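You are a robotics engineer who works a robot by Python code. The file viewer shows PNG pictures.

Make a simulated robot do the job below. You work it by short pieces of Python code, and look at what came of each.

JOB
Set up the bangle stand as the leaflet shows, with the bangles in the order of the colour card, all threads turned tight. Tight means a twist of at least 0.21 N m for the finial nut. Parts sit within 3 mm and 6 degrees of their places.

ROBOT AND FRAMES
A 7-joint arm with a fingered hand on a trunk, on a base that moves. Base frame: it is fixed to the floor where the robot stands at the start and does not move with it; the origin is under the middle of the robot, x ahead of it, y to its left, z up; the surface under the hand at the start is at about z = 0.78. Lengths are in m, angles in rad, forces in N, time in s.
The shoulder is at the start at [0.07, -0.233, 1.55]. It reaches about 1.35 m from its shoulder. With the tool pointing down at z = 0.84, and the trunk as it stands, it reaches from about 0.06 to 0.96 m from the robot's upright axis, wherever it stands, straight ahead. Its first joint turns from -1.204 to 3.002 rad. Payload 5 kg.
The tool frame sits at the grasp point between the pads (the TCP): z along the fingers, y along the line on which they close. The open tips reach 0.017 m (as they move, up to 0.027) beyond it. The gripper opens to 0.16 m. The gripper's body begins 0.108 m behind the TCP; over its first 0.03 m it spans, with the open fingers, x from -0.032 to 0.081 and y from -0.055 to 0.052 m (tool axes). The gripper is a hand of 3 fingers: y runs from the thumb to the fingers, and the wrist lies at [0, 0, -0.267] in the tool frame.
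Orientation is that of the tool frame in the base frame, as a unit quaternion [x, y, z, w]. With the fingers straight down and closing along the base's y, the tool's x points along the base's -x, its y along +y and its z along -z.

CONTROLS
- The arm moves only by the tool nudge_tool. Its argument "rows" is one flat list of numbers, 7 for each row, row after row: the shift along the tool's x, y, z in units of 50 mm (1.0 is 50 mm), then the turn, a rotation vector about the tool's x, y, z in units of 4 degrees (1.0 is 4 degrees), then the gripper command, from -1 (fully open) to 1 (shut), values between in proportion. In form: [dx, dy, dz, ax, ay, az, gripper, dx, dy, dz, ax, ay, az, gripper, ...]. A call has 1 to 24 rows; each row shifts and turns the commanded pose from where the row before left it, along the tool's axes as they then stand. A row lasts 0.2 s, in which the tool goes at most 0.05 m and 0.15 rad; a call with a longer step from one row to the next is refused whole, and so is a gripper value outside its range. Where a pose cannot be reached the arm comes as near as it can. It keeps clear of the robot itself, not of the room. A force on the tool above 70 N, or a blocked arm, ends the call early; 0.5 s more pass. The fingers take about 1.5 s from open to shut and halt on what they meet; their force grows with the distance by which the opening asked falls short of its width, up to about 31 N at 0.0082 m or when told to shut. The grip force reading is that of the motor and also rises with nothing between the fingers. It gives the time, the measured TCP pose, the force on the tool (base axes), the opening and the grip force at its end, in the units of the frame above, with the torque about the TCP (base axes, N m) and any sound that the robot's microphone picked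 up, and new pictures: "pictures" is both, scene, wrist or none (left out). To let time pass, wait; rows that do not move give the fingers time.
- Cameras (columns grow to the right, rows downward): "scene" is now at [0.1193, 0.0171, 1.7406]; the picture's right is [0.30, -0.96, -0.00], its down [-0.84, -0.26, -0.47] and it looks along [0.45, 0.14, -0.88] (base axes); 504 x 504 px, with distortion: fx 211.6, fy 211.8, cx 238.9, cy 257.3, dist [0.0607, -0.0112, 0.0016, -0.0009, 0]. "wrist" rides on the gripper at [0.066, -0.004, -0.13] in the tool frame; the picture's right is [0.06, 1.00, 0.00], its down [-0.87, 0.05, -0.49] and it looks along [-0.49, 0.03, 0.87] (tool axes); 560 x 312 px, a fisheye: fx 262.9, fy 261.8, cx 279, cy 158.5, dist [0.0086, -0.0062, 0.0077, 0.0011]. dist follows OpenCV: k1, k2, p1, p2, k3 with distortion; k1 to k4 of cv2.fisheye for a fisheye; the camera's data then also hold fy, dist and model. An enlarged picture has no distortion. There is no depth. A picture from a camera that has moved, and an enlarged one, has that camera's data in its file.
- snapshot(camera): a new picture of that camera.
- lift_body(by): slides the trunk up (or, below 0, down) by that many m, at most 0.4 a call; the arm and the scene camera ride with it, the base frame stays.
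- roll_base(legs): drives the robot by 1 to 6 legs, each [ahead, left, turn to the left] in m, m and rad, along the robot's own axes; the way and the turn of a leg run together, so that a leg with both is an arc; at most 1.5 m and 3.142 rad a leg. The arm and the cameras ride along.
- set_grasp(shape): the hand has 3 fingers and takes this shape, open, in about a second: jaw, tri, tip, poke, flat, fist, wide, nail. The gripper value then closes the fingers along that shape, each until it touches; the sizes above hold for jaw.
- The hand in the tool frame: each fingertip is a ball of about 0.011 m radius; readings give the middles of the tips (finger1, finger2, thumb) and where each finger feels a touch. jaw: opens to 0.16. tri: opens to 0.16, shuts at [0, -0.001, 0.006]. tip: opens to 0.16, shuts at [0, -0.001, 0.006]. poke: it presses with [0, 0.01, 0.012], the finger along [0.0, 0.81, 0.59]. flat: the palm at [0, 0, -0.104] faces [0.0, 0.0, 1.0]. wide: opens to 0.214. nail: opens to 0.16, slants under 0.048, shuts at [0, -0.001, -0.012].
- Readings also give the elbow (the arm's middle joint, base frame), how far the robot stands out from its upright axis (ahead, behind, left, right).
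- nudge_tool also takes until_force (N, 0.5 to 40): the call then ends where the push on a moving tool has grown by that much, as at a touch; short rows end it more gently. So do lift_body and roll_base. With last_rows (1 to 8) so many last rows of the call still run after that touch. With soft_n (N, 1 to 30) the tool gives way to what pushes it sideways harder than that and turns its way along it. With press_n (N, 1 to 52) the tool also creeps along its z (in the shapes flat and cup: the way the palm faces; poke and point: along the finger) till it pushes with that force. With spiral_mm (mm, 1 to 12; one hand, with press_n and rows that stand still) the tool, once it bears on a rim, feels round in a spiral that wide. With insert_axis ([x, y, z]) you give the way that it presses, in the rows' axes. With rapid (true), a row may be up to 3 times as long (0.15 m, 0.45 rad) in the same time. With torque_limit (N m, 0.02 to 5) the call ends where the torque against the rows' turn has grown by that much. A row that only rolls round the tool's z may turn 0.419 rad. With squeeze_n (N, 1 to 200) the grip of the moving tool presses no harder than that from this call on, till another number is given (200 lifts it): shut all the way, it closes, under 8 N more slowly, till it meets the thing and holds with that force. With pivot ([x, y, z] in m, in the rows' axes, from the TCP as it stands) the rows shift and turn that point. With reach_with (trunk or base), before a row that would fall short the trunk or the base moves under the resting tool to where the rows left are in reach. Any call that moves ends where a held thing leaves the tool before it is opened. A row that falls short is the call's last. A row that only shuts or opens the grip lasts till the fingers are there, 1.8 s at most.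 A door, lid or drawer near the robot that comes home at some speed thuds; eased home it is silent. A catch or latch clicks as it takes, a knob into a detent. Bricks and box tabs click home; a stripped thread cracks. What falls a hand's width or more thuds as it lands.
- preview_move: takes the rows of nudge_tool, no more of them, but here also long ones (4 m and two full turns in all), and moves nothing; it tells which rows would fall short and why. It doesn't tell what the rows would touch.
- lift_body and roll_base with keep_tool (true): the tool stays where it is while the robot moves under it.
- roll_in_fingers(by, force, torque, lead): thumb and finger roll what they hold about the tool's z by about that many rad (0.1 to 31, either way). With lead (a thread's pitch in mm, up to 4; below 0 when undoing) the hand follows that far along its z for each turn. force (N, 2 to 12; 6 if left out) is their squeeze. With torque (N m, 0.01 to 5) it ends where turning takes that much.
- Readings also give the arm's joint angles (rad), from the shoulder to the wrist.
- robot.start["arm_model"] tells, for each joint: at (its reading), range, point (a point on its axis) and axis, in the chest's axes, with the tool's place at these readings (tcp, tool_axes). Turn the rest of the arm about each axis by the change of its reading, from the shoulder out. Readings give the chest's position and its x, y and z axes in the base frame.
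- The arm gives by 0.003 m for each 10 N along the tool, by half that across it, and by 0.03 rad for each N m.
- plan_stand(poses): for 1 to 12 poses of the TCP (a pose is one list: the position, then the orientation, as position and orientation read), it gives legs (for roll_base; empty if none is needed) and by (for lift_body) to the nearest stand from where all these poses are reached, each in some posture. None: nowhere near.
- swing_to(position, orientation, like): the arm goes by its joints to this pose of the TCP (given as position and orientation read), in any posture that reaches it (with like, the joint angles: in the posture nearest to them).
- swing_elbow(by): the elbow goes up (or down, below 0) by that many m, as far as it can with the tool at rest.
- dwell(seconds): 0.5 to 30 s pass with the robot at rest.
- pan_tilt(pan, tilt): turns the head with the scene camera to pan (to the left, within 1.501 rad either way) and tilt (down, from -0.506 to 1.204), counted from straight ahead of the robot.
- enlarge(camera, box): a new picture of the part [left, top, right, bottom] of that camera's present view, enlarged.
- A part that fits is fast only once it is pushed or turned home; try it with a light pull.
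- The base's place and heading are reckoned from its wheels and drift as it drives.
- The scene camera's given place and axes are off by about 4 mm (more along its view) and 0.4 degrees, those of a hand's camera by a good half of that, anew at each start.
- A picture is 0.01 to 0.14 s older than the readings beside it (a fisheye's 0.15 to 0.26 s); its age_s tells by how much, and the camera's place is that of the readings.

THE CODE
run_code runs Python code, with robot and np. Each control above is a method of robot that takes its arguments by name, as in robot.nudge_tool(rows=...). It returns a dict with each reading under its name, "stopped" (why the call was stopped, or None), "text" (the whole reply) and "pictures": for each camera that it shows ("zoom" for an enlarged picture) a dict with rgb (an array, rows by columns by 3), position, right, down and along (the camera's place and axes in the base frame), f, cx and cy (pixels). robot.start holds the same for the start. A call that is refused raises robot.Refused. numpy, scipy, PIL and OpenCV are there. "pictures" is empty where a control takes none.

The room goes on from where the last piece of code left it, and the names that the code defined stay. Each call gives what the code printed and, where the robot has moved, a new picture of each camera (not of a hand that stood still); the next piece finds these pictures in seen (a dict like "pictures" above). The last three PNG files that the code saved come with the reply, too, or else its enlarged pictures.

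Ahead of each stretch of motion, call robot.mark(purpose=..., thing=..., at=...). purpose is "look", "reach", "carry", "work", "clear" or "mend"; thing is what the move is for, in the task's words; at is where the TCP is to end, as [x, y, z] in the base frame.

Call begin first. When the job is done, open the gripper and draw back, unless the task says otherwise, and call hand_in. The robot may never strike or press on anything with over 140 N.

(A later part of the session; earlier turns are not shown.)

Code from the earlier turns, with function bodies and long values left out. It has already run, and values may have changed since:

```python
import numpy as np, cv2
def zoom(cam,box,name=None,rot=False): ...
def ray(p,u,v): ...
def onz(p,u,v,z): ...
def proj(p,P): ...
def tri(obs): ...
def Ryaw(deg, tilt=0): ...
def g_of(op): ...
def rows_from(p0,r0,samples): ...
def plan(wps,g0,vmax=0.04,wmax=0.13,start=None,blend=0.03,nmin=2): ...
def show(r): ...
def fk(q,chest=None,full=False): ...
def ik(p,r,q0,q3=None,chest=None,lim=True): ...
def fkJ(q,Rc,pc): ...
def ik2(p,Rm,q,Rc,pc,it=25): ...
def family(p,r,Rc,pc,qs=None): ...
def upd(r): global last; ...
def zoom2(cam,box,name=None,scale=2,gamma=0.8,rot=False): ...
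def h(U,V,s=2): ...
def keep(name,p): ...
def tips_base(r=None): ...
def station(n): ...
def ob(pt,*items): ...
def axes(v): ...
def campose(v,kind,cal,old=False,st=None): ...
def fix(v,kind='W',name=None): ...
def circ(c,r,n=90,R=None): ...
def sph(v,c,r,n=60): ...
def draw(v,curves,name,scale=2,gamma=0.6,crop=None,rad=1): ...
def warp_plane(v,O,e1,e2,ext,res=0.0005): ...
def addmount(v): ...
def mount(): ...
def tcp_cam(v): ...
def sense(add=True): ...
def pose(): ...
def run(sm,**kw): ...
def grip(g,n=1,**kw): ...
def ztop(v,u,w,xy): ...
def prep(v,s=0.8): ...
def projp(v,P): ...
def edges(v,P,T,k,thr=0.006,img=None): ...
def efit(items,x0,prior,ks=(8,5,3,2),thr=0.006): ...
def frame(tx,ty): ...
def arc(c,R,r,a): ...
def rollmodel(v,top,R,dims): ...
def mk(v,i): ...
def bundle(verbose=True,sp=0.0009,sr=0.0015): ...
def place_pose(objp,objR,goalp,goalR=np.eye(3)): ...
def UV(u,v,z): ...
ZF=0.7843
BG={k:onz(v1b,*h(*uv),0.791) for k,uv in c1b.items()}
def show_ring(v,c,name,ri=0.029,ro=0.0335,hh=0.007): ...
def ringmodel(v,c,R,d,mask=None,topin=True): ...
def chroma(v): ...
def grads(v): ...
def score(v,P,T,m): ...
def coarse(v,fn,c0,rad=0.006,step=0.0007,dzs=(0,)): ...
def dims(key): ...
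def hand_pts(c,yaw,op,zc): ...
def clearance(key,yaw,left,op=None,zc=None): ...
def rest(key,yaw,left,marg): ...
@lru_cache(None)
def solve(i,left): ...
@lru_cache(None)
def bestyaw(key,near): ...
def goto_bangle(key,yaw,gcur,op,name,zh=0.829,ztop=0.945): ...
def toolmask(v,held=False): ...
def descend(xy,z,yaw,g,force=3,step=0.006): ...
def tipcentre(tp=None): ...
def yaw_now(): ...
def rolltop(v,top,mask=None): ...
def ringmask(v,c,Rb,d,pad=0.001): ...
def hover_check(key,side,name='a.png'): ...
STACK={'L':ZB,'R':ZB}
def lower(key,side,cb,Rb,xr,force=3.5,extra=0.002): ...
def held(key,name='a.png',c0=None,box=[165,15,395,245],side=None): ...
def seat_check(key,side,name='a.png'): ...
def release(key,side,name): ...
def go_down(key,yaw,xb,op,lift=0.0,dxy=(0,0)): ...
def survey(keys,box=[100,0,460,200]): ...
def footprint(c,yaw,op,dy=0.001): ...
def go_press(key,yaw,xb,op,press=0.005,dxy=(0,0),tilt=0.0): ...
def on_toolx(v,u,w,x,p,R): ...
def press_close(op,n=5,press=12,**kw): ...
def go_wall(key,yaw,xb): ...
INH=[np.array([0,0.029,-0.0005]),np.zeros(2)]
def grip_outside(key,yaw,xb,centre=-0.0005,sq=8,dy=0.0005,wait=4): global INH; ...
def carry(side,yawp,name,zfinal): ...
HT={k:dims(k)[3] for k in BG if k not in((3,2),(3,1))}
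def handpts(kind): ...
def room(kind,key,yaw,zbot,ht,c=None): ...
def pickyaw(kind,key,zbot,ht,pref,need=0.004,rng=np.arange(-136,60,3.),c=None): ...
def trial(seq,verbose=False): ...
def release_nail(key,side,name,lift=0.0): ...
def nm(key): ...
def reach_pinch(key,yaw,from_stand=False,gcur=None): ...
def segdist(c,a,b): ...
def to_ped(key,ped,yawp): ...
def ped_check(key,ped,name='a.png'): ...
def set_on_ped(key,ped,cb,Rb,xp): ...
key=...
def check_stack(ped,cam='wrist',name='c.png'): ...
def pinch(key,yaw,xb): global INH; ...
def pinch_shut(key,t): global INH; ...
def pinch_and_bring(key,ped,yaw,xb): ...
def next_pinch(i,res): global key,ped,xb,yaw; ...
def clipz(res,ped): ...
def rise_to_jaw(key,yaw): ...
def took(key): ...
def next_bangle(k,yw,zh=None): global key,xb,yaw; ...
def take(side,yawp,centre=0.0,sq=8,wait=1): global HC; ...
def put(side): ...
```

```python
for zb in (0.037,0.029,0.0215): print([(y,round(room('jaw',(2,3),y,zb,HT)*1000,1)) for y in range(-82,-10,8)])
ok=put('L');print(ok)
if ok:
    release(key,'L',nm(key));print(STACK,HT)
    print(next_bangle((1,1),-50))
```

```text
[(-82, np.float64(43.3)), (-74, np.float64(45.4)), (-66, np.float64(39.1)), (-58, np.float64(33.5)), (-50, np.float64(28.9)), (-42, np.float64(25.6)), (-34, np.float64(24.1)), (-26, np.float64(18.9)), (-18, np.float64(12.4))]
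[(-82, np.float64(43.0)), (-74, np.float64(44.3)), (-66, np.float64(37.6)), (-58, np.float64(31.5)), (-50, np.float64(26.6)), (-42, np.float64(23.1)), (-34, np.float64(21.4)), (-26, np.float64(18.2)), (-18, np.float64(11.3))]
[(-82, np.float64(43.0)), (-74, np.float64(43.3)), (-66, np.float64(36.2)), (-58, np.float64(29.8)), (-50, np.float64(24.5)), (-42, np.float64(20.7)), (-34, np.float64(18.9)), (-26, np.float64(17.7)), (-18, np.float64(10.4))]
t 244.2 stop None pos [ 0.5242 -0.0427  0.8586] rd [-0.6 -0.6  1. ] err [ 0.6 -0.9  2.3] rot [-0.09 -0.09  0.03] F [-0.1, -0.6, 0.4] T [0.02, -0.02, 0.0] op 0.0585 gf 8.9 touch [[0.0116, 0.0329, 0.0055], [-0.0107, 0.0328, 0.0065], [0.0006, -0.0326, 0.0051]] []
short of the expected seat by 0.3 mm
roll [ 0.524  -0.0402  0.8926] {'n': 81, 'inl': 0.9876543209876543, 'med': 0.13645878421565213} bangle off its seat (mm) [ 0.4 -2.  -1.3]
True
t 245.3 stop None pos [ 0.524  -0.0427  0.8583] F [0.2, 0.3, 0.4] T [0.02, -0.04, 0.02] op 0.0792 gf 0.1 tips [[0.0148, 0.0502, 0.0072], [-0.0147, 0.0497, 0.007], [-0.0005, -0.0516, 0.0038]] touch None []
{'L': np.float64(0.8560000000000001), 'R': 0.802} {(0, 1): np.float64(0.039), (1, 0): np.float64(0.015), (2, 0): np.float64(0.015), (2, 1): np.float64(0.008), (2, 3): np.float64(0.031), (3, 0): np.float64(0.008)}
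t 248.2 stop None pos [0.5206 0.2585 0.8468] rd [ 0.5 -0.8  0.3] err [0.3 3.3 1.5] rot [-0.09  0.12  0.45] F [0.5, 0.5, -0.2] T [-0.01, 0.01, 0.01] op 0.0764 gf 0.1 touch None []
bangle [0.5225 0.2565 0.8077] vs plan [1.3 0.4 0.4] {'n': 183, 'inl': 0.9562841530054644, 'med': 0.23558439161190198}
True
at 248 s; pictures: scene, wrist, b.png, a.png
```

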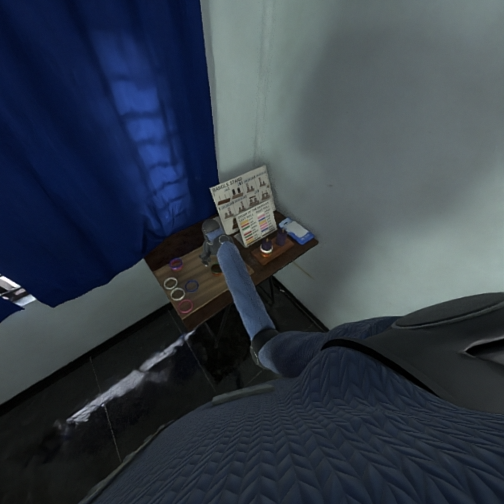

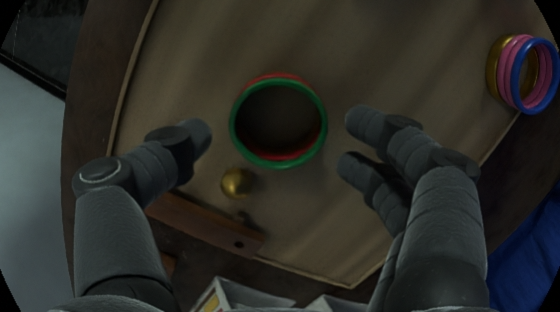

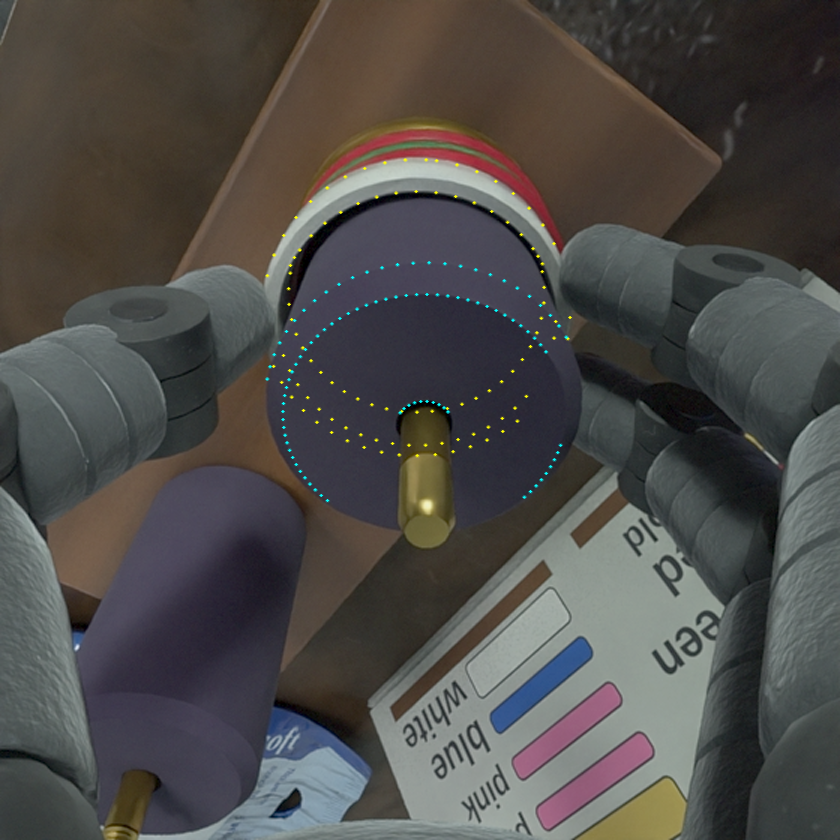

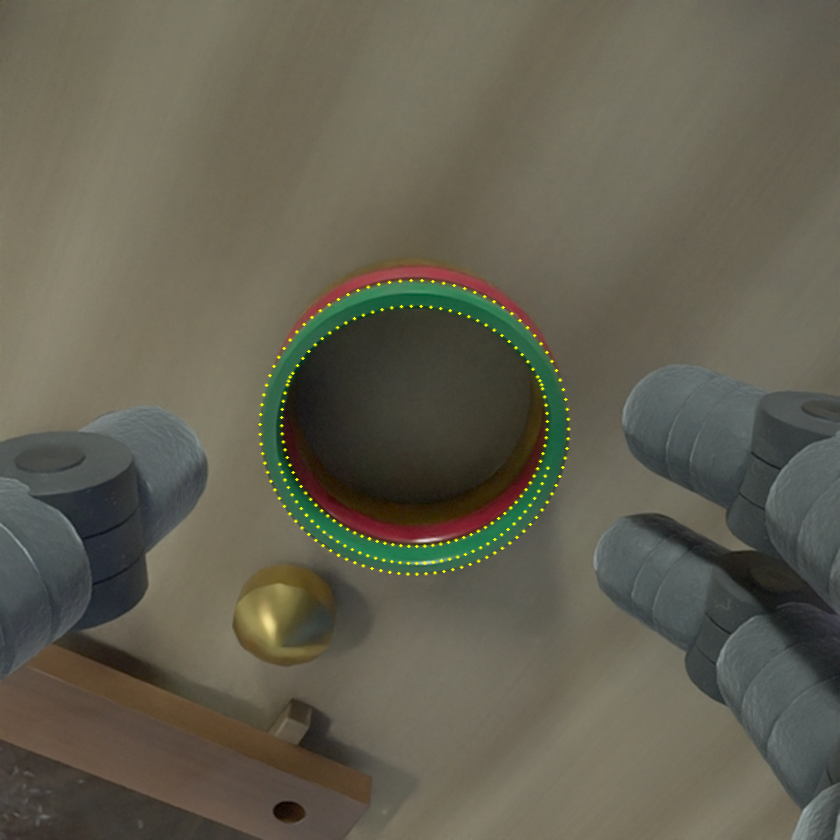

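```python
keep('nutA',zoom2('wrist',[205,152,269,216],'c.png'))
keep('barA',zoom2('wrist',[140,165,280,305]))
keep('wideA',zoom2('wrist',[100,20,380,300]))
print(take('L',-50,centre=0.0,sq=8))
```

```text
t 250.0 stop None pos [0.5194 0.2532 0.8201] rd [1.5 1.3 0.2] err [-2.7 -3.  -1.6] rot [-0.13 -0.29 -0.29] F [0.6, 0.9, 0.1] T [0.03, -0.02, 0.01] op 0.0764 gf 0.1 touch None []
t 251.5 stop None pos [0.5196 0.2532 0.8202] F [0.1, 0.5, -0.7] T [0.01, -0.02, 0.0] op 0.0601 gf 7.7 tips [[0.0156, 0.0415, 0.0063], [-0.015, 0.0414, 0.0067], [0.0006, -0.0414, 0.0053]] touch [[0.012, 0.0337, 0.0061], [-0.0133, 0.0332, 0.006], [-0.0014, -0.032, 0.005]] []
held [0.52   0.2544 0.8083] in tool [ 0.8  1.  11.9] tilt 0.6 [ 0.8 -0.3] {'n': 153, 'inl': 0.8888888888888888, 'med': 0.31675430228677764}
tips over the top edge (mm) [-2.4 -2.8 -1.4]
t 255.0 stop None pos [ 0.523  -0.0424  0.9145] rd [ 0.7 -1.  -0.4] err [-0.5 -0.2  1. ] rot [-0.02  0.2  -0.4 ] F [0.5, 0.8, -0.4] T [0.01, -0.05, -0.02] op 0.06 gf 8.5 touch [[0.0125, 0.0328, 0.0055], [-0.014, 0.0332, 0.0064], [-0.002, -0.0318, 0.0055]] []
held [ 0.5239 -0.0417  0.9014] in tool [-0.1  1.2 13. ] tilt 1.1 [ 0.8 -0.3] {'n': 149, 'inl': 0.8456375838926175, 'med': 0.39606988246711994}
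roll [ 0.522  -0.0414  0.8925] vs [-1.8 -0.5 -1.7] {'n': 60, 'inl': 0.9833333333333333, 'med': 0.08995137671780425} offset [-1.9  0.3 -8.9]
True
at 255 s; pictures: scene, wrist, c.png, b.png, a.png
```

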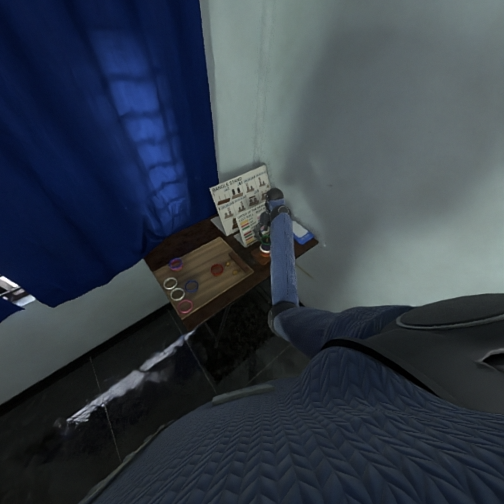

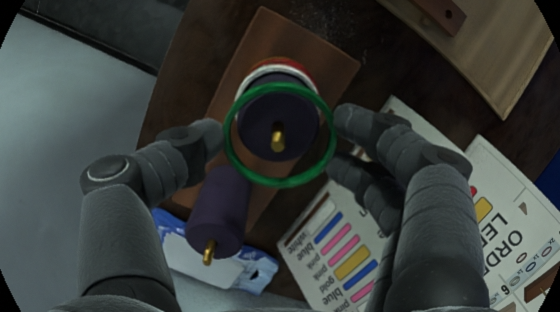

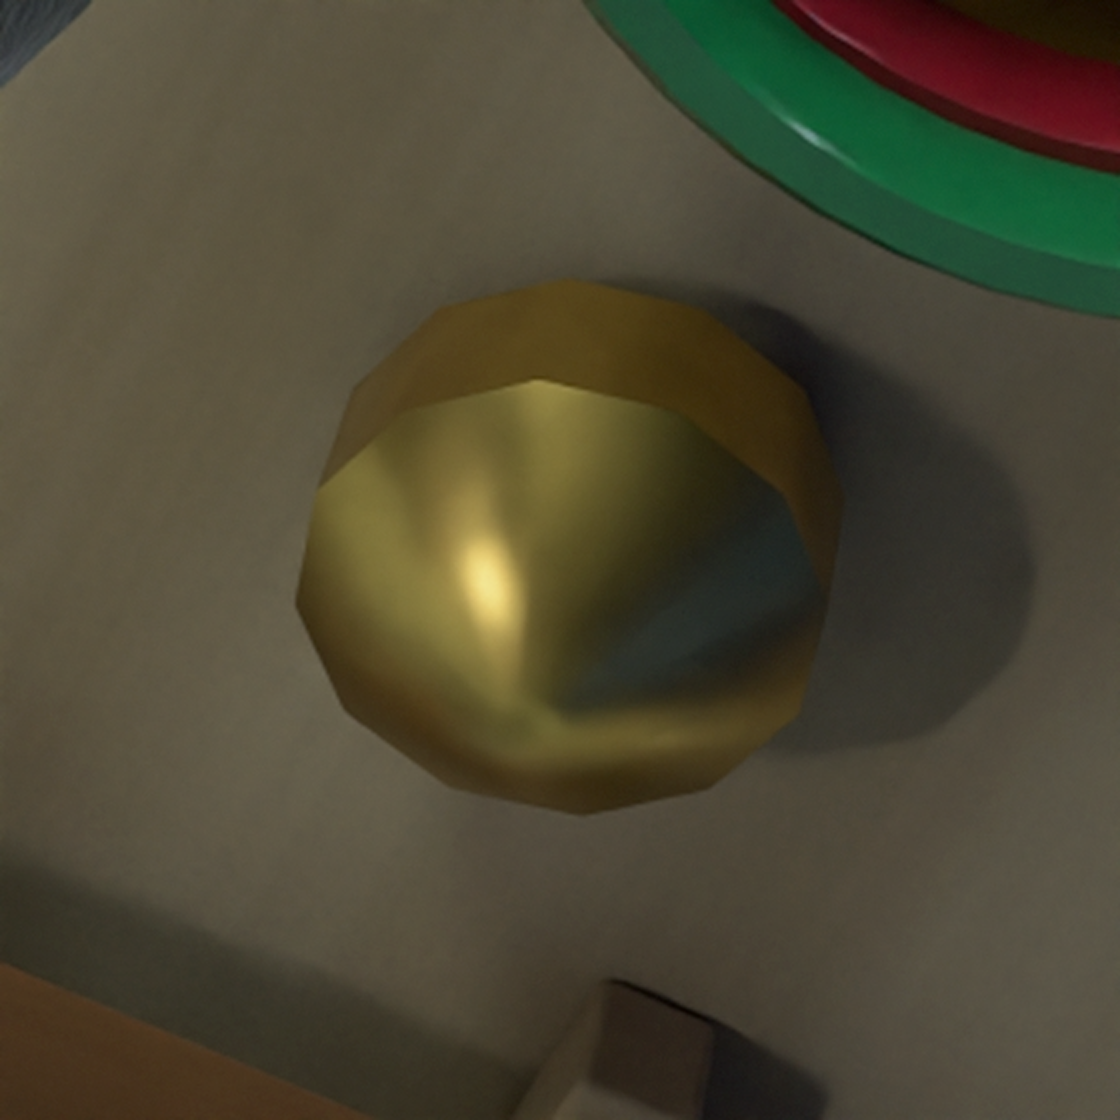

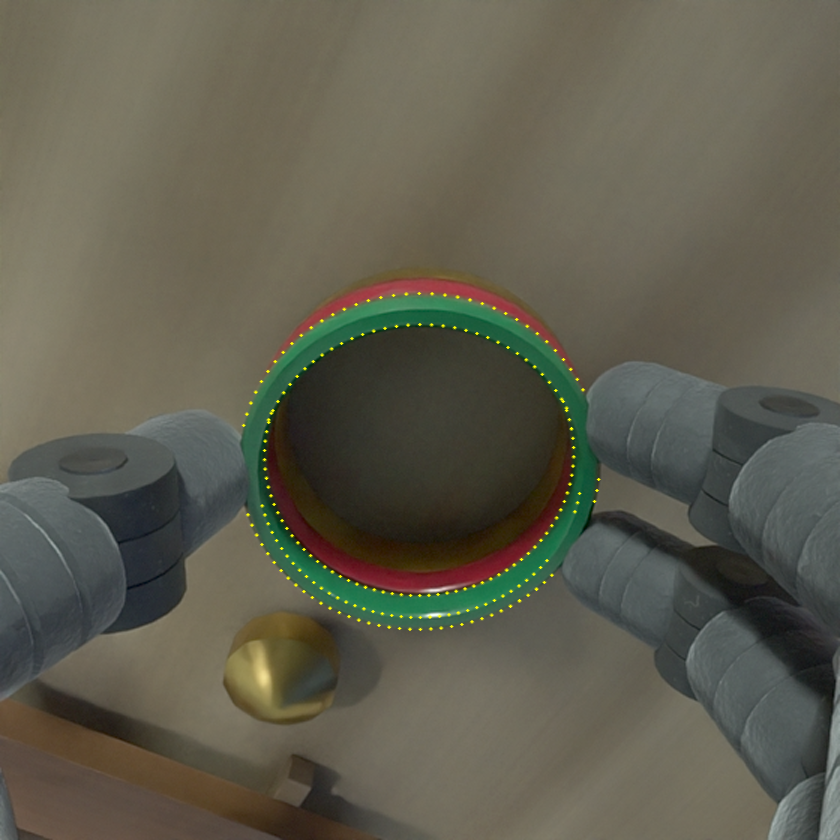

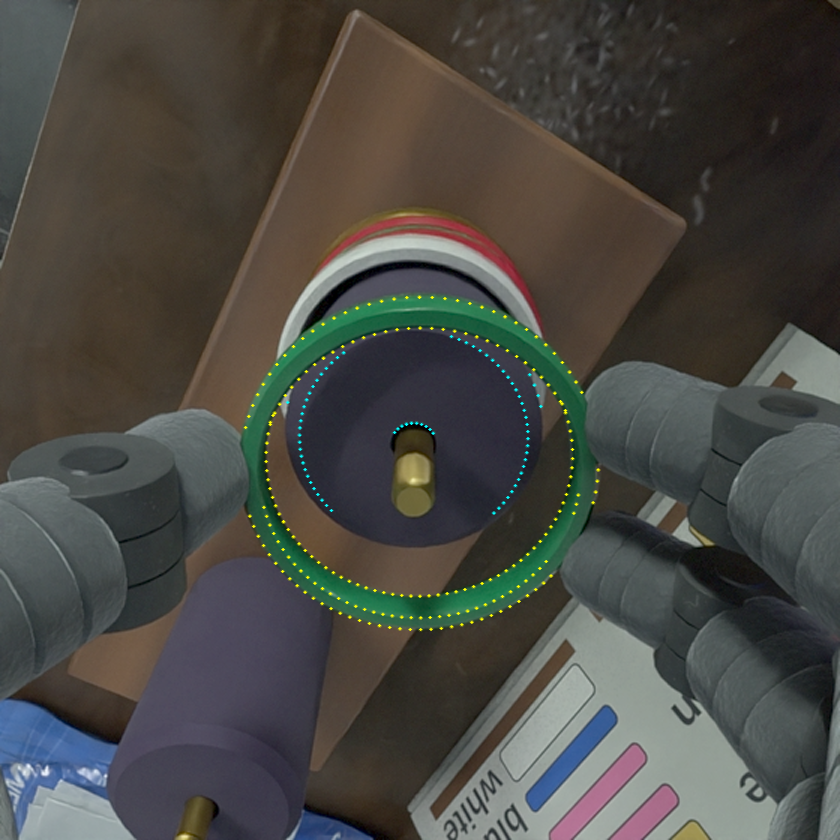

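```python
def put(side):
    cb,Rb,xr,i1,i2=HC
    r,short=lower(key,side,cb,Rb,xr)
    off=seat_check(key,side,'b.png')
    return short<0.0025 and np.linalg.norm(off[:2])<0.0021 and off[2]<0.002
ok=put('L');print(ok)
if ok:
    release(key,'L',nm(key));print(STACK,HT)
    print(next_bangle((3,3),-50))
```

```text
t 257.5 stop None pos [ 0.5222 -0.041   0.8638] rd [ 0.3 -0.8  1.6] err [ 1.1  1.  -1.7] rot [ 0.03  0.08 -0.06] F [-0.1, 0.1, 2.0] T [0.02, -0.01, -0.02] op 0.06 gf 8.6 touch [[0.0114, 0.0322, 0.0056], [-0.0141, 0.0333, 0.0057], [-0.0019, -0.0323, 0.0046]] []
short of the expected seat by -3.7 mm
roll [ 0.5238 -0.0399  0.8911] {'n': 80, 'inl': 0.9625, 'med': 0.09636219365280618} bangle off its seat (mm) [-0.7 -0.4 -2.2]
True
t 258.6 stop None pos [ 0.5218 -0.0422  0.8653] F [0.9, -0.5, 1.2] T [-0.02, -0.02, 0.0] op 0.0789 gf 0.0 tips [[0.0146, 0.0503, 0.006], [-0.0149, 0.0502, 0.006], [0.0001, -0.0522, 0.0053]] touch None []
{'L': np.float64(0.8640000000000001), 'R': 0.802} {(0, 1): np.float64(0.039), (1, 0): np.float64(0.015), (2, 0): np.float64(0.015), (2, 1): np.float64(0.008), (2, 3): np.float64(0.023), (3, 0): np.float64(0.008)}
t 261.5 stop None pos [0.5196 0.2559 0.8381] rd [ 0.7  1.4 -0.5] err [-0.7  0.6  0.8] rot [-0.07 -0.06  0.12] F [0.7, 0.0, -0.9] T [0.03, -0.01, 0.0] op 0.076 gf 0.0 touch None []
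bangle [0.52   0.2552 0.7999] vs plan [-1.2 -0.9  0.6] {'n': 164, 'inl': 0.9146341463414634, 'med': 0.4098335571431244}
True
at 261 s; pictures: scene, wrist, b.png, a.png
```

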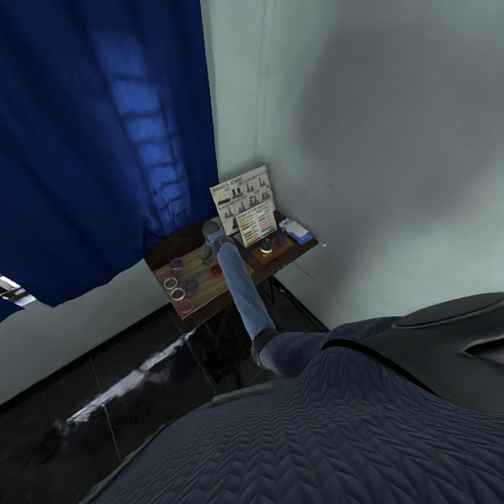

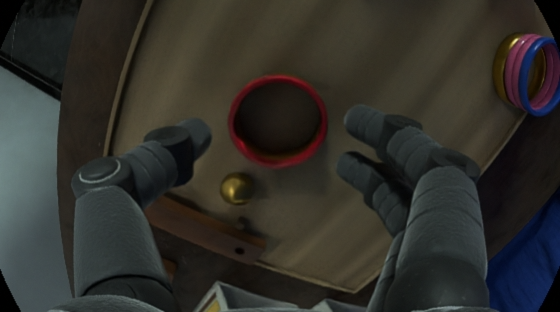

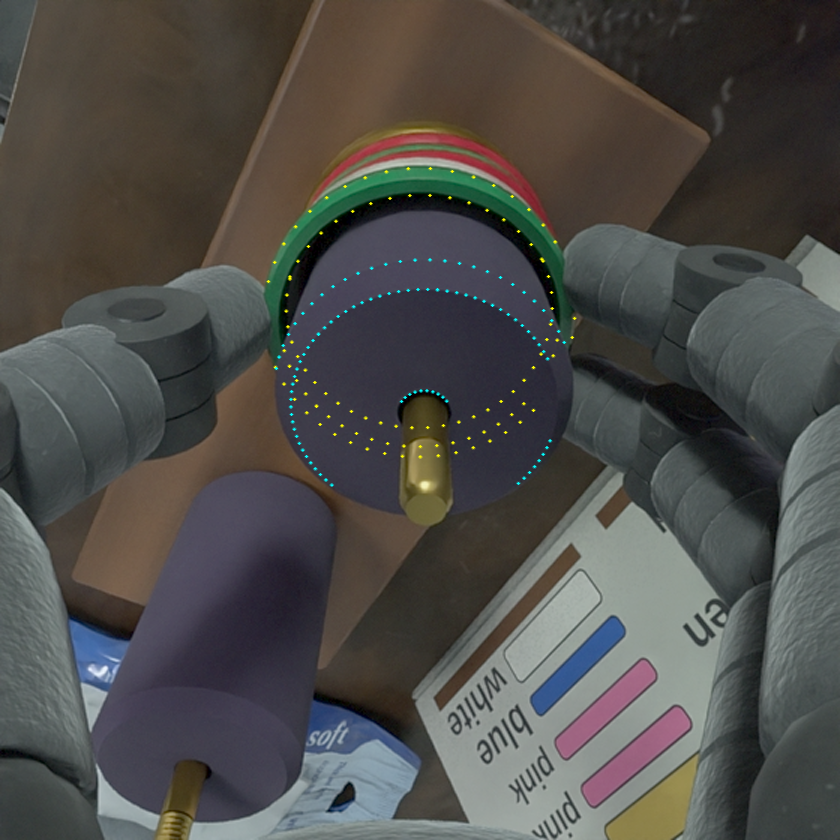

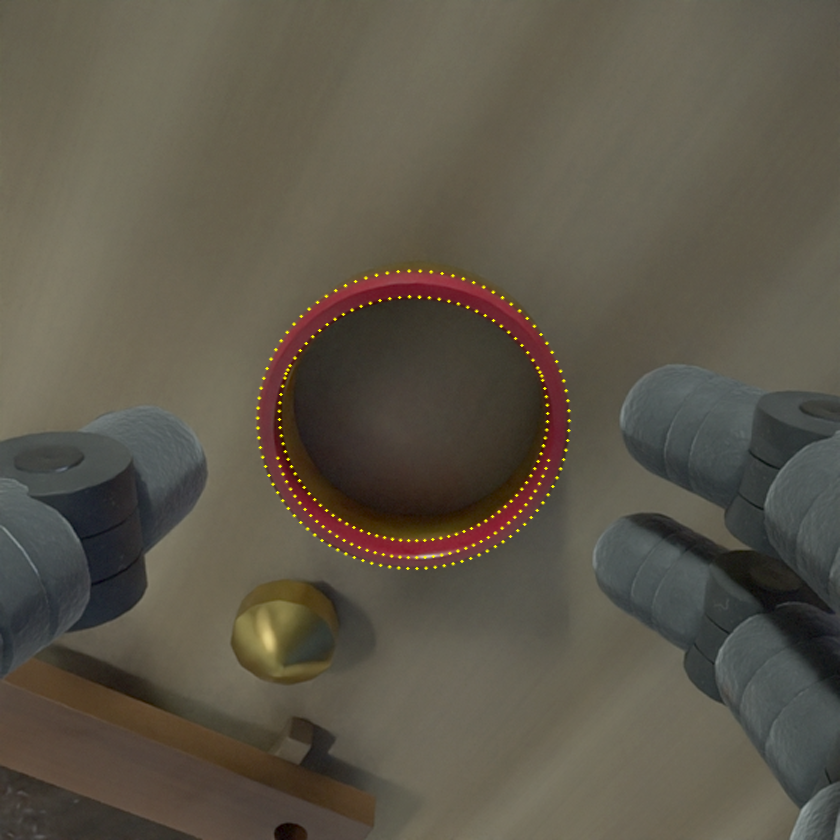

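```python
zoom2('scene',[245,215,300,270],'c.png')
print(take('L',-50,centre=0.0,sq=8))
```

```text
t 263.0 stop None pos [0.5192 0.2526 0.8112] rd [-0.2  1.3  1.2] err [-0.4 -2.3 -2.7] rot [-0.    0.03  0.21] F [0.4, -0.2, -0.2] T [0.01, 0.0, -0.02] op 0.076 gf 0.1 touch None []
t 264.3 stop None pos [0.5192 0.2528 0.8115] F [0.5, -0.3, 0.3] T [-0.03, 0.02, 0.04] op 0.0609 gf 8.4 tips [[0.015, 0.0405, 0.0061], [-0.0147, 0.0416, 0.0062], [0.0007, -0.0422, 0.0047]] touch [[0.0125, 0.0336, 0.0058], [-0.0124, 0.0332, 0.0065], [-0.001, -0.0321, 0.0048]] []
held [0.5196 0.2541 0.7995] in tool [ 0.8  1.1 11.9] tilt 0.1 [0.  0.1] {'n': 142, 'inl': 0.8450704225352113, 'med': 0.24007793553203802}
tips over the top edge (mm) [-2.2 -2.3 -0.8]
t 267.5 stop None pos [ 0.5231 -0.0394  0.9156] rd [-1.   0.3 -1.5] err [-0.4  2.8  2.2] rot [0.32 0.2  0.16] F [0.4, 0.1, -0.3] T [0.04, 0.01, 0.01] op 0.0605 gf 7.5 touch [[0.0133, 0.0326, 0.0059], [-0.0132, 0.0329, 0.006], [-0.001, -0.0323, 0.0054]] []
held [ 0.5243 -0.039   0.9016] in tool [-0.5  1.2 14. ] tilt 0.5 [0.4 0.7] {'n': 156, 'inl': 0.8653846153846154, 'med': 0.2485588926920911}
roll [ 0.5238 -0.0408  0.8929] vs [ 0.   0.1 -1.3] {'n': 81, 'inl': 0.9753086419753086, 'med': 0.09057036903067871} offset [-0.5 -1.8 -8.8]
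True
at 268 s; pictures: scene, wrist, c.png, b.png, a.png
```

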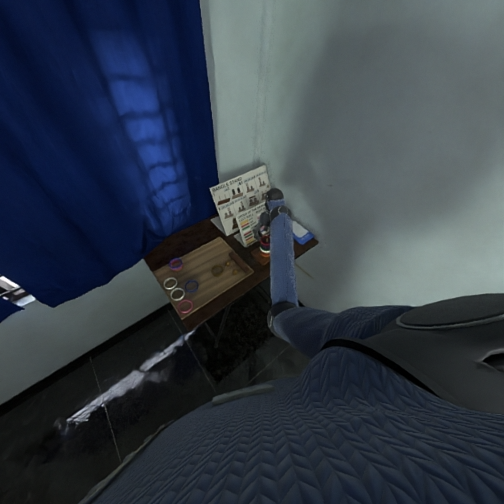

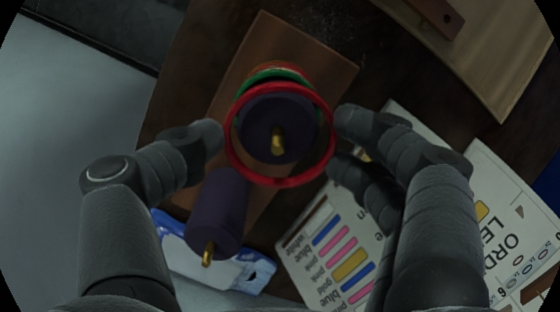

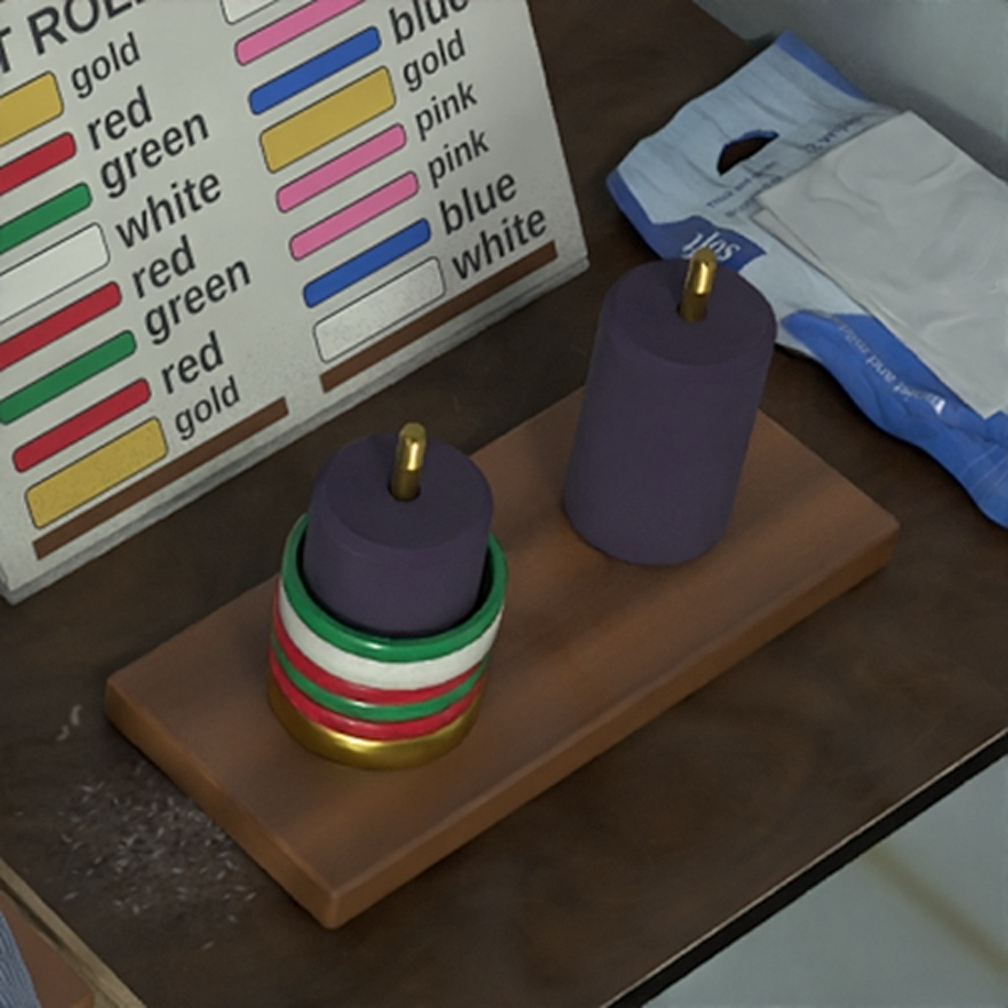

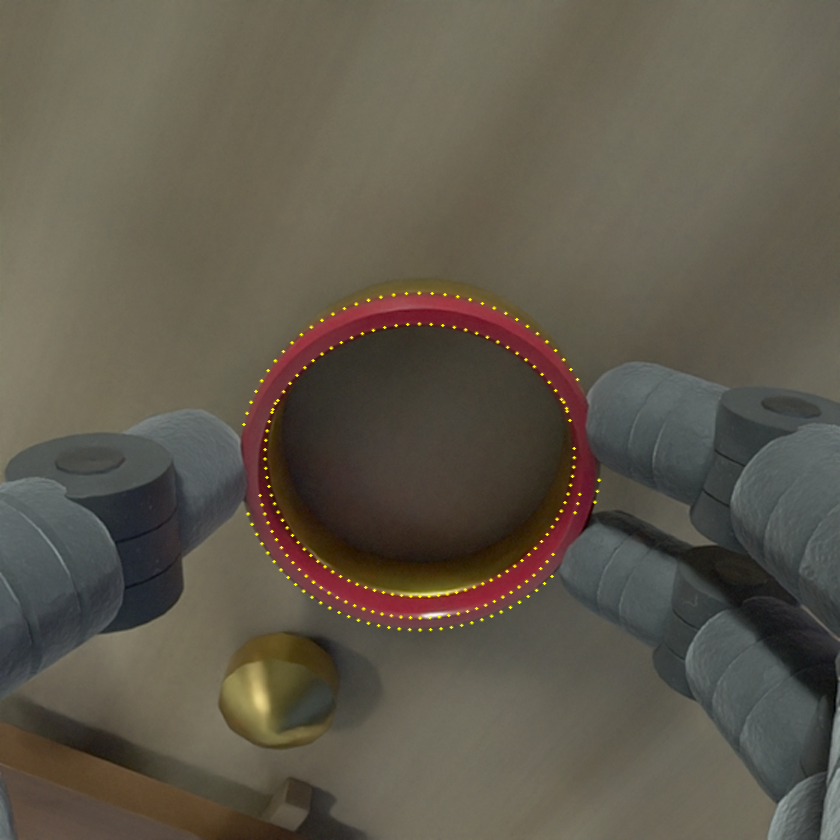

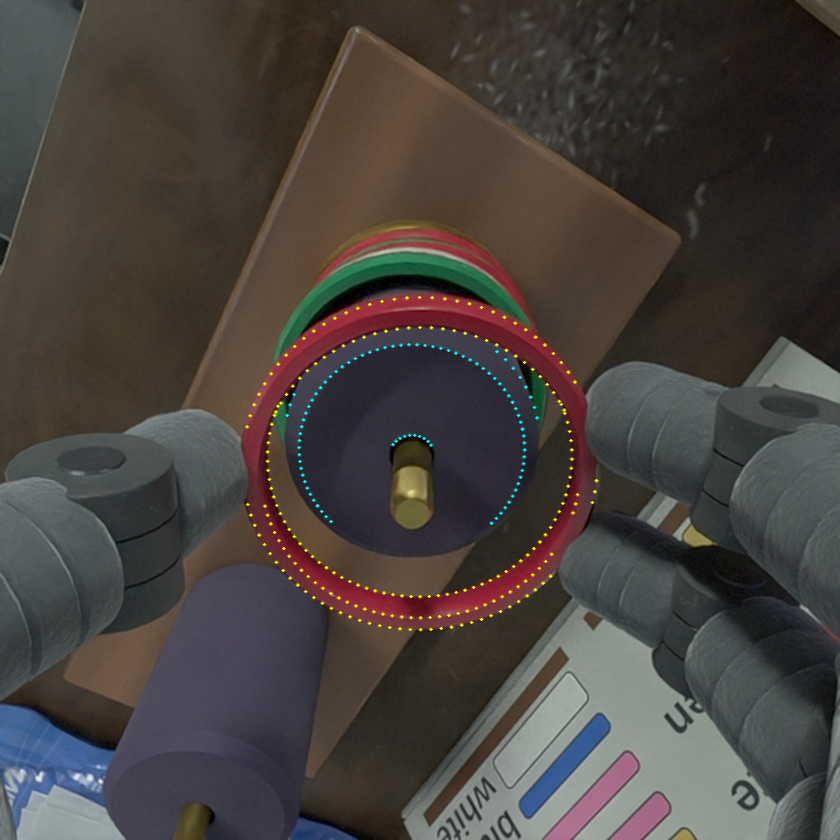

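```python
ok=put('L');print(ok)
if ok:
    release(key,'L',nm(key));print(STACK,HT)
    BG[(2,3)]=np.array([0.5205,0.2552,ZF])
    print(next_bangle((2,3),-56))
```

```text
t 269.8 stop None pos [ 0.5247 -0.0423  0.8738] rd [-0.2 -0.1 -0.5] err [ 2.1 -1.1 -0.9] rot [ 0.03 -0.17  0.02] F [0.1, -1.3, 2.2] T [0.0, -0.05, -0.02] op 0.0605 gf 8.4 touch [[0.0125, 0.0329, 0.0061], [-0.0137, 0.033, 0.0063], [-0.0007, -0.0319, 0.0052]] []
short of the expected seat by -2.9 mm
roll [ 0.5244 -0.0397  0.8938] {'n': 83, 'inl': 1.0, 'med': 0.07288462620025833} bangle off its seat (mm) [ 1.6 -2.2 -3.8]
False
at 270 s; pictures: scene, wrist, b.png
```

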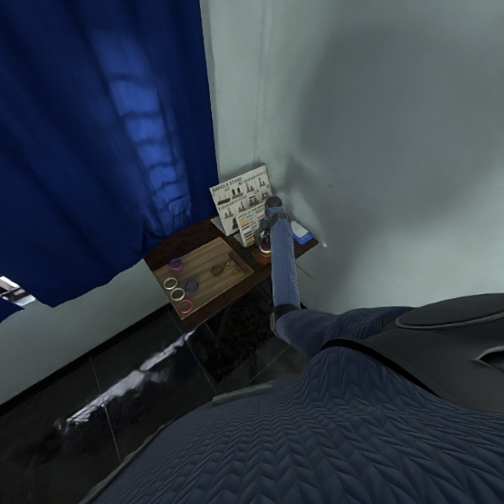

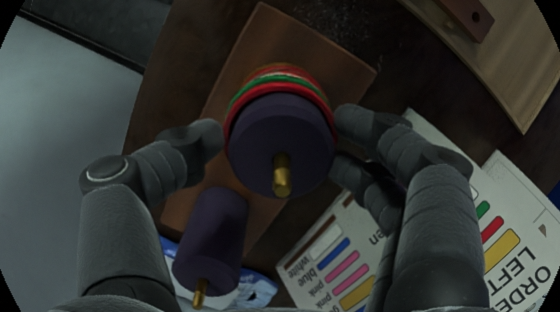

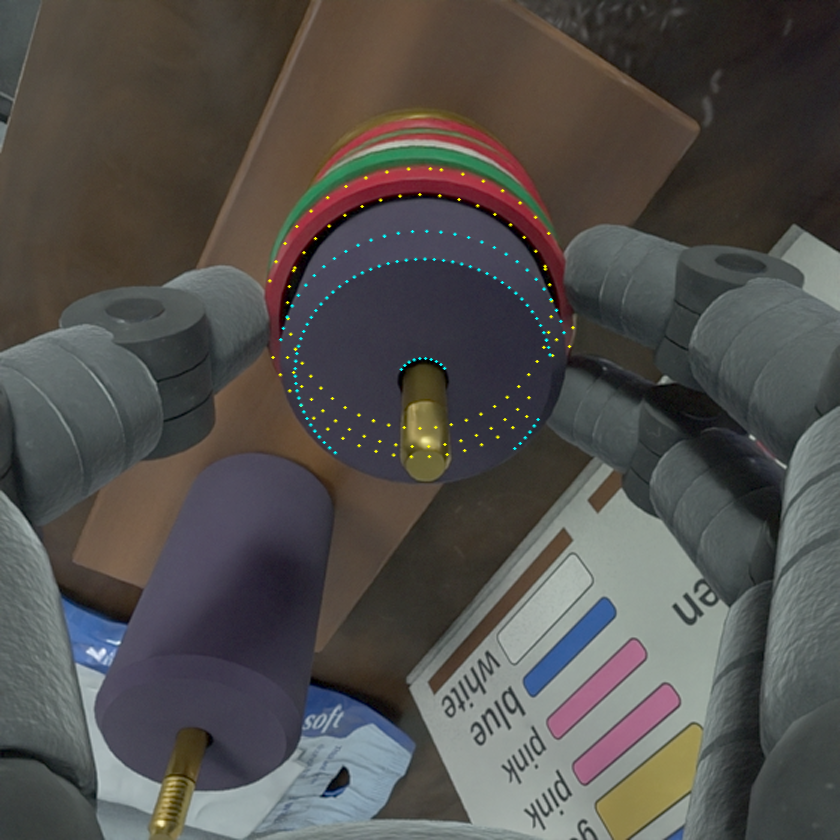

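```python
def put(side):
    cb,Rb,xr,i1,i2=HC
    r,short=lower(key,side,cb,Rb,xr,extra=0.0015)
    off=seat_check(key,side,'b.png')
    p,R=pose();ray=R.apply(INH[0]-np.array([0.066,-0.004,-0.13]));o2=off-ray*off[2]/ray[2]
    print('along the ray to its seat',(o2*1000).round(1))
    return short<0.0025 and min(np.linalg.norm(off[:2]),np.linalg.norm(o2[:2]))<0.0019 and off[2]<0.002
release(key,'L',nm(key));print(STACK,HT)
BG[(2,3)]=np.array([0.5205,0.2552,ZF])
print(next_bangle((2,3),-56))
```

```text
t 271.0 stop None pos [ 0.5242 -0.0427  0.8724] F [0.9, 0.8, -0.1] T [0.0, -0.03, 0.01] op 0.079 gf 0.1 tips [[0.0149, 0.0495, 0.0062], [-0.0149, 0.05, 0.0057], [-0.0001, -0.0531, 0.0054]] touch None []
{'L': np.float64(0.8720000000000001), 'R': 0.802} {(0, 1): np.float64(0.039), (1, 0): np.float64(0.015), (2, 0): np.float64(0.015), (2, 1): np.float64(0.008), (2, 3): np.float64(0.015), (3, 0): np.float64(0.008)}
t 273.8 stop None pos [0.5201 0.2534 0.8274] rd [-0.1  0.2  0.1] err [ 0.7 -1.1 -1.9] rot [-0.13 -0.16  0.3 ] F [-0.3, 0.4, 0.4] T [0.03, 0.02, 0.02] op 0.0759 gf 0.0 touch None []
bangle [0.5205 0.2543 0.7827] vs plan [ 0.  -0.9 -1.6] {'n': 156, 'inl': 0.8269230769230769, 'med': 0.39712744611507744}
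True
at 274 s; pictures: scene, wrist, a.png
```

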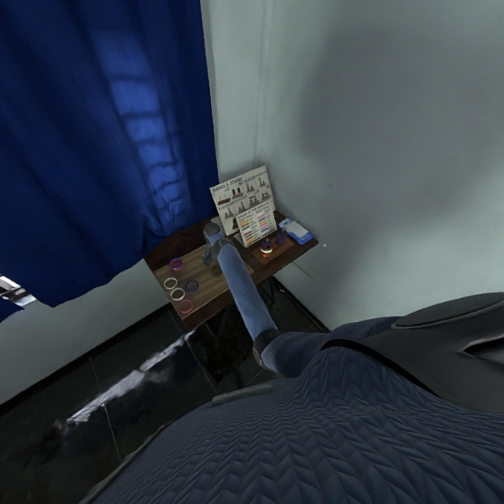

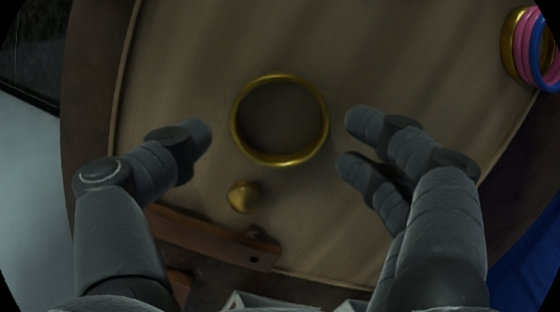

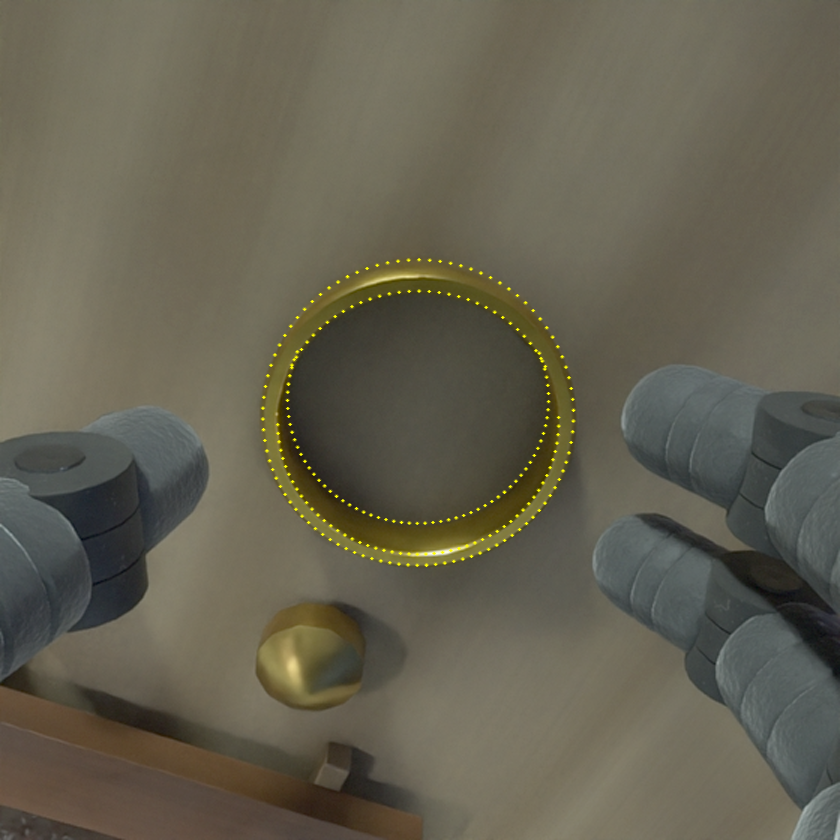

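```python
keep('nutB',zoom2('wrist',[212,165,276,229]))
keep('barB',zoom2('wrist',[145,170,285,310]))
keep('wideB',zoom2('wrist',[100,20,380,300]))
print(take('L',-56,centre=0.001,sq=9))
```

```text
t 275.2 stop None pos [0.5182 0.2551 0.8045] rd [ 0.5 -1.4  1.2] err [-1.9  1.1 -0.2] rot [ 0.06 -0.09 -0.21] F [0.1, 0.4, -0.2] T [0.01, -0.02, 0.0] op 0.0759 gf 0.0 touch None []
t 276.5 stop None pos [0.5183 0.2551 0.8046] F [-0.7, 0.5, 0.0] T [0.03, 0.0, 0.0] op 0.0602 gf 9.1 tips [[0.0152, 0.04, 0.0061], [-0.0152, 0.0417, 0.0055], [0.0006, -0.0405, 0.0054]] touch [[0.0115, 0.0318, 0.0051], [-0.0128, 0.0332, 0.0063], [-0.0013, -0.0323, 0.0052]] []
held [0.5194 0.2541 0.7823] in tool [-1.5  0.3 22.2] tilt 1.0 [0. 1.] {'n': 142, 'inl': 0.7816901408450704, 'med': 0.4376817429214918}
tips over the top edge (mm) [1.1 1.7 1.8]
t 279.7 stop None pos [ 0.5228 -0.04    0.9237] rd [0.  0.4 1. ] err [ 0.  -0.2 -0. ] rot [-0.14  0.13 -0.13] F [0.0, -0.3, 0.2] T [0.02, 0.03, 0.0] op 0.0599 gf 9.0 touch [[0.0115, 0.033, 0.0061], [-0.0134, 0.033, 0.0055], [-0.0008, -0.032, 0.0046]] []
held [ 0.5243 -0.0414  0.9018] in tool [-2.   0.6 21.9] tilt 1.8 [0.9 1.3] {'n': 146, 'inl': 0.8767123287671232, 'med': 0.212505165872783}
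roll [ 0.5238 -0.0411  0.8905] vs [ 0.  -0.2 -3.7] {'n': 53, 'inl': 0.9622641509433962, 'med': 0.11303377324002874} offset [ -0.4   0.3 -11.3]
True
at 280 s; pictures: scene, wrist, b.png, a.png
```

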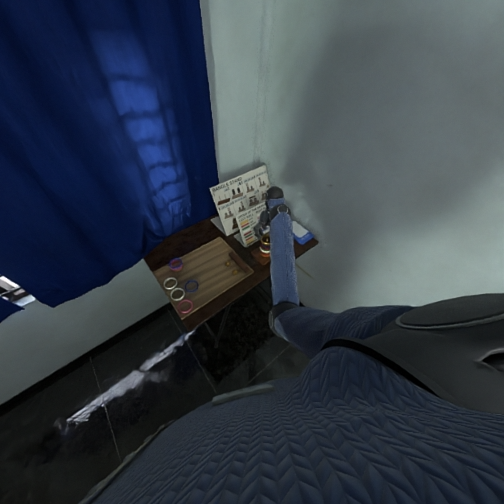

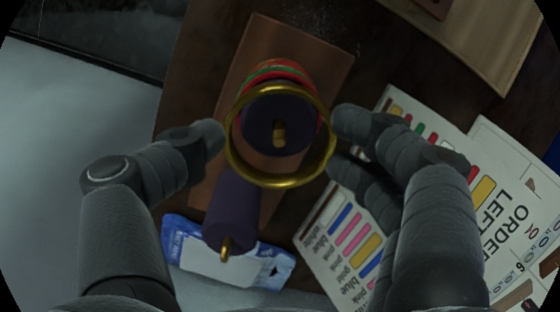

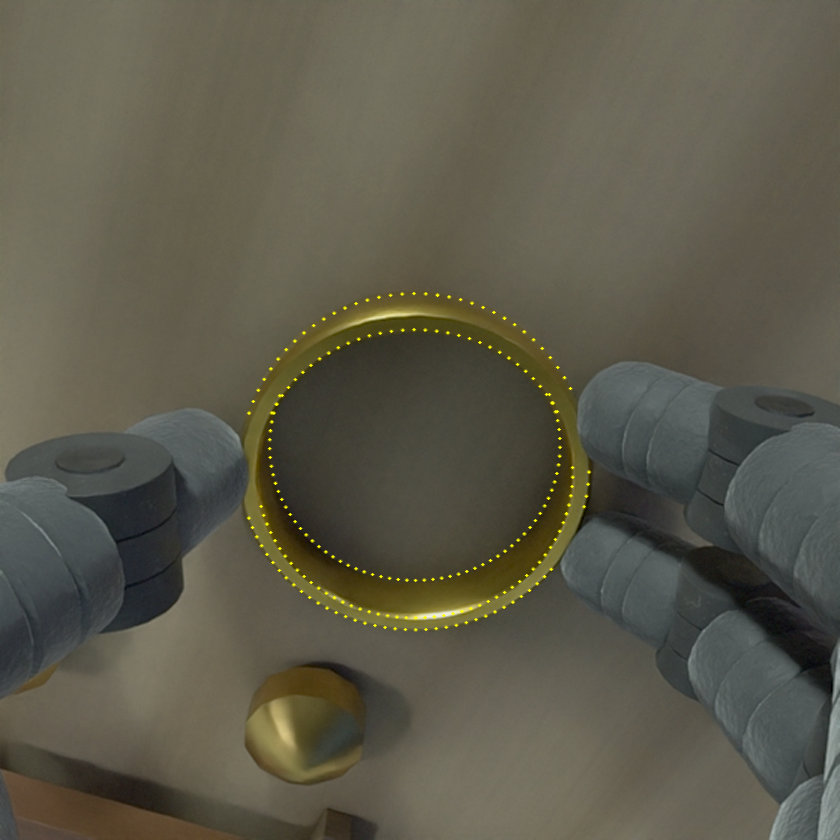

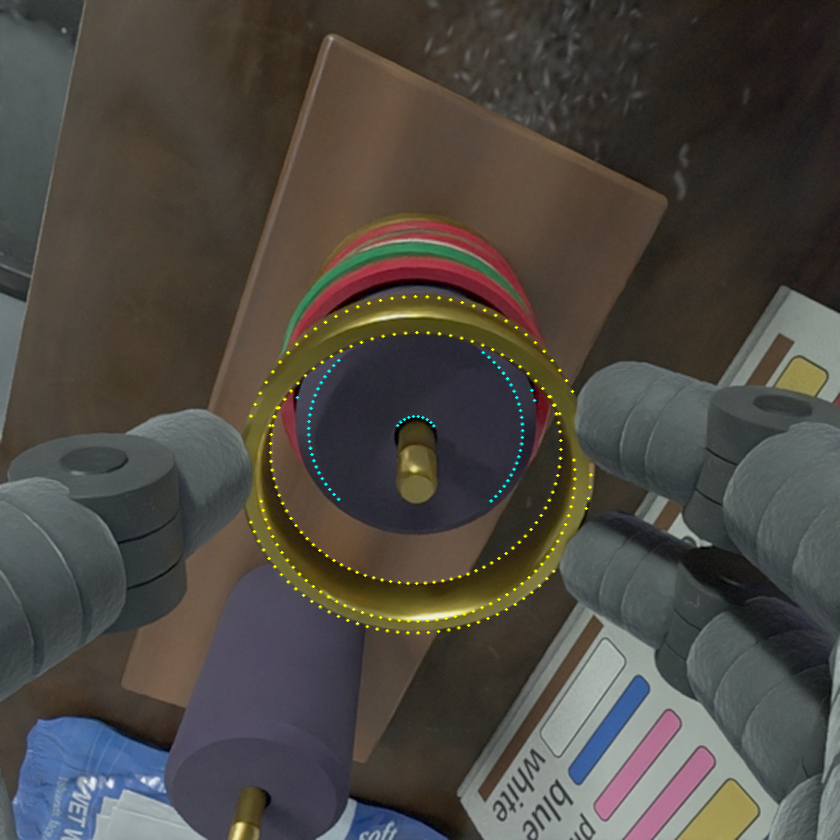

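```python
ok=put('L');print(ok)
for zb in (0.0215,0.024): print([(y,round(room('jaw',(1,0),y,zb,HT)*1000,1)) for y in range(-150,60,6)])
print({k:BG[k].round(4) for k in HT})
zoom2('scene',[150,245,225,320],'a.png')
```

```text
t 281.6 stop None pos [ 0.5238 -0.0392  0.8907] rd [-0.1 -1.  -1.2] err [1.5 1.2 1.8] rot [-0.06  0.05 -0.03] F [0.7, 0.6, 0.2] T [0.02, -0.01, -0.02] op 0.0599 gf 9.0 touch [[0.0118, 0.0316, 0.0058], [-0.0144, 0.0325, 0.0063], [-0.0011, -0.0314, 0.0056]] []
short of the expected seat by 0.3 mm
roll [ 0.5249 -0.0402  0.8923] {'n': 82, 'inl': 0.9146341463414634, 'med': 0.13241197975405478} bangle off its seat (mm) [ 0.5  0.3 -1.4]
along the ray to its seat [0.1 0.7 0. ]
True
[(-150, np.float64(0.3)), (-144, np.float64(0.0)), (-138, np.float64(-0.0)), (-132, np.float64(-0.0)), (-126, np.float64(0.0)), (-120, np.float64(1.0)), (-114, np.float64(1.6)), (-108, np.float64(0.5)), (-102, np.float64(-3.9)), (-96, np.float64(-7.8)), (-90, np.float64(-10.0)), (-84, np.float64(-10.0)), (-78, np.float64(-10.0)), (-72, np.float64(-10.0)), (-66, np.float64(-10.0)), (-60, np.float64(-9.5)), (-54, np.float64(-6.3)), (-48, np.float64(-2.2)), (-42, np.float64(-1.0)), (-36, np.float64(-1.0)), (-30, np.float64(-1.0)), (-24, np.float64(-0.6)), (-18, np.float64(-0.1)), (-12, np.float64(-0.4)), (-6, np.float64(-1.0)), (0, np.float64(-1.0)), (6, np.float64(-0.9)), (12, np.float64(-0.5)), (18, np.float64(-0.7)), (24, np.float64(-1.0)), (30, np.float64(-1.0)), (36, np.float64(-0.9)), (42, np.float64(0.0)), (48, np.float64(-0.3)), (54, np.float64(-0.8))]
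[(-150, np.float64(1.1)), (-144, np.float64(0.8)), (-138, np.float64(0.9)), (-132, np.float64(0.8)), (-126, np.float64(0.8)), (-120, np.float64(1.6)), (-114, np.float64(3.7)), (-108, np.float64(1.1)), (-102, np.float64(-3.0)), (-96, np.float64(-6.2)), (-90, np.float64(-7.5)), (-84, np.float64(-7.5)), (-78, np.float64(-7.5)), (-72, np.float64(-7.5)), (-66, np.float64(-7.5)), (-60, np.float64(-7.3)), (-54, np.float64(-5.2)), (-48, np.float64(-1.5)), (-42, np.float64(0.8)), (-36, np.float64(1.5)), (-30, np.float64(0.2)), (-24, np.float64(0.0)), (-18, np.float64(0.7)), (-12, np.float64(0.6)), (-6, np.float64(0.0)), (0, np.float64(0.0)), (6, np.float64(0.2)), (12, np.float64(1.9)), (18, np.float64(1.7)), (24, np.float64(0.0)), (30, np.float64(0.0)), (36, np.float64(0.0)), (42, np.float64(1.7)), (48, np.float64(0.0)), (54, np.float64(0.0))]
{(0, 1): array([0.6365, 0.4476, 0.7843]), (1, 0): array([0.5406, 0.5061, 0.7843]), (2, 0): array([0.4633, 0.4871, 0.7843]), (2, 1): array([0.483 , 0.4088, 0.7843]), (3, 0): array([0.3876, 0.4665, 0.7843])}
at 282 s; pictures: scene, wrist, b.png, a.png
```

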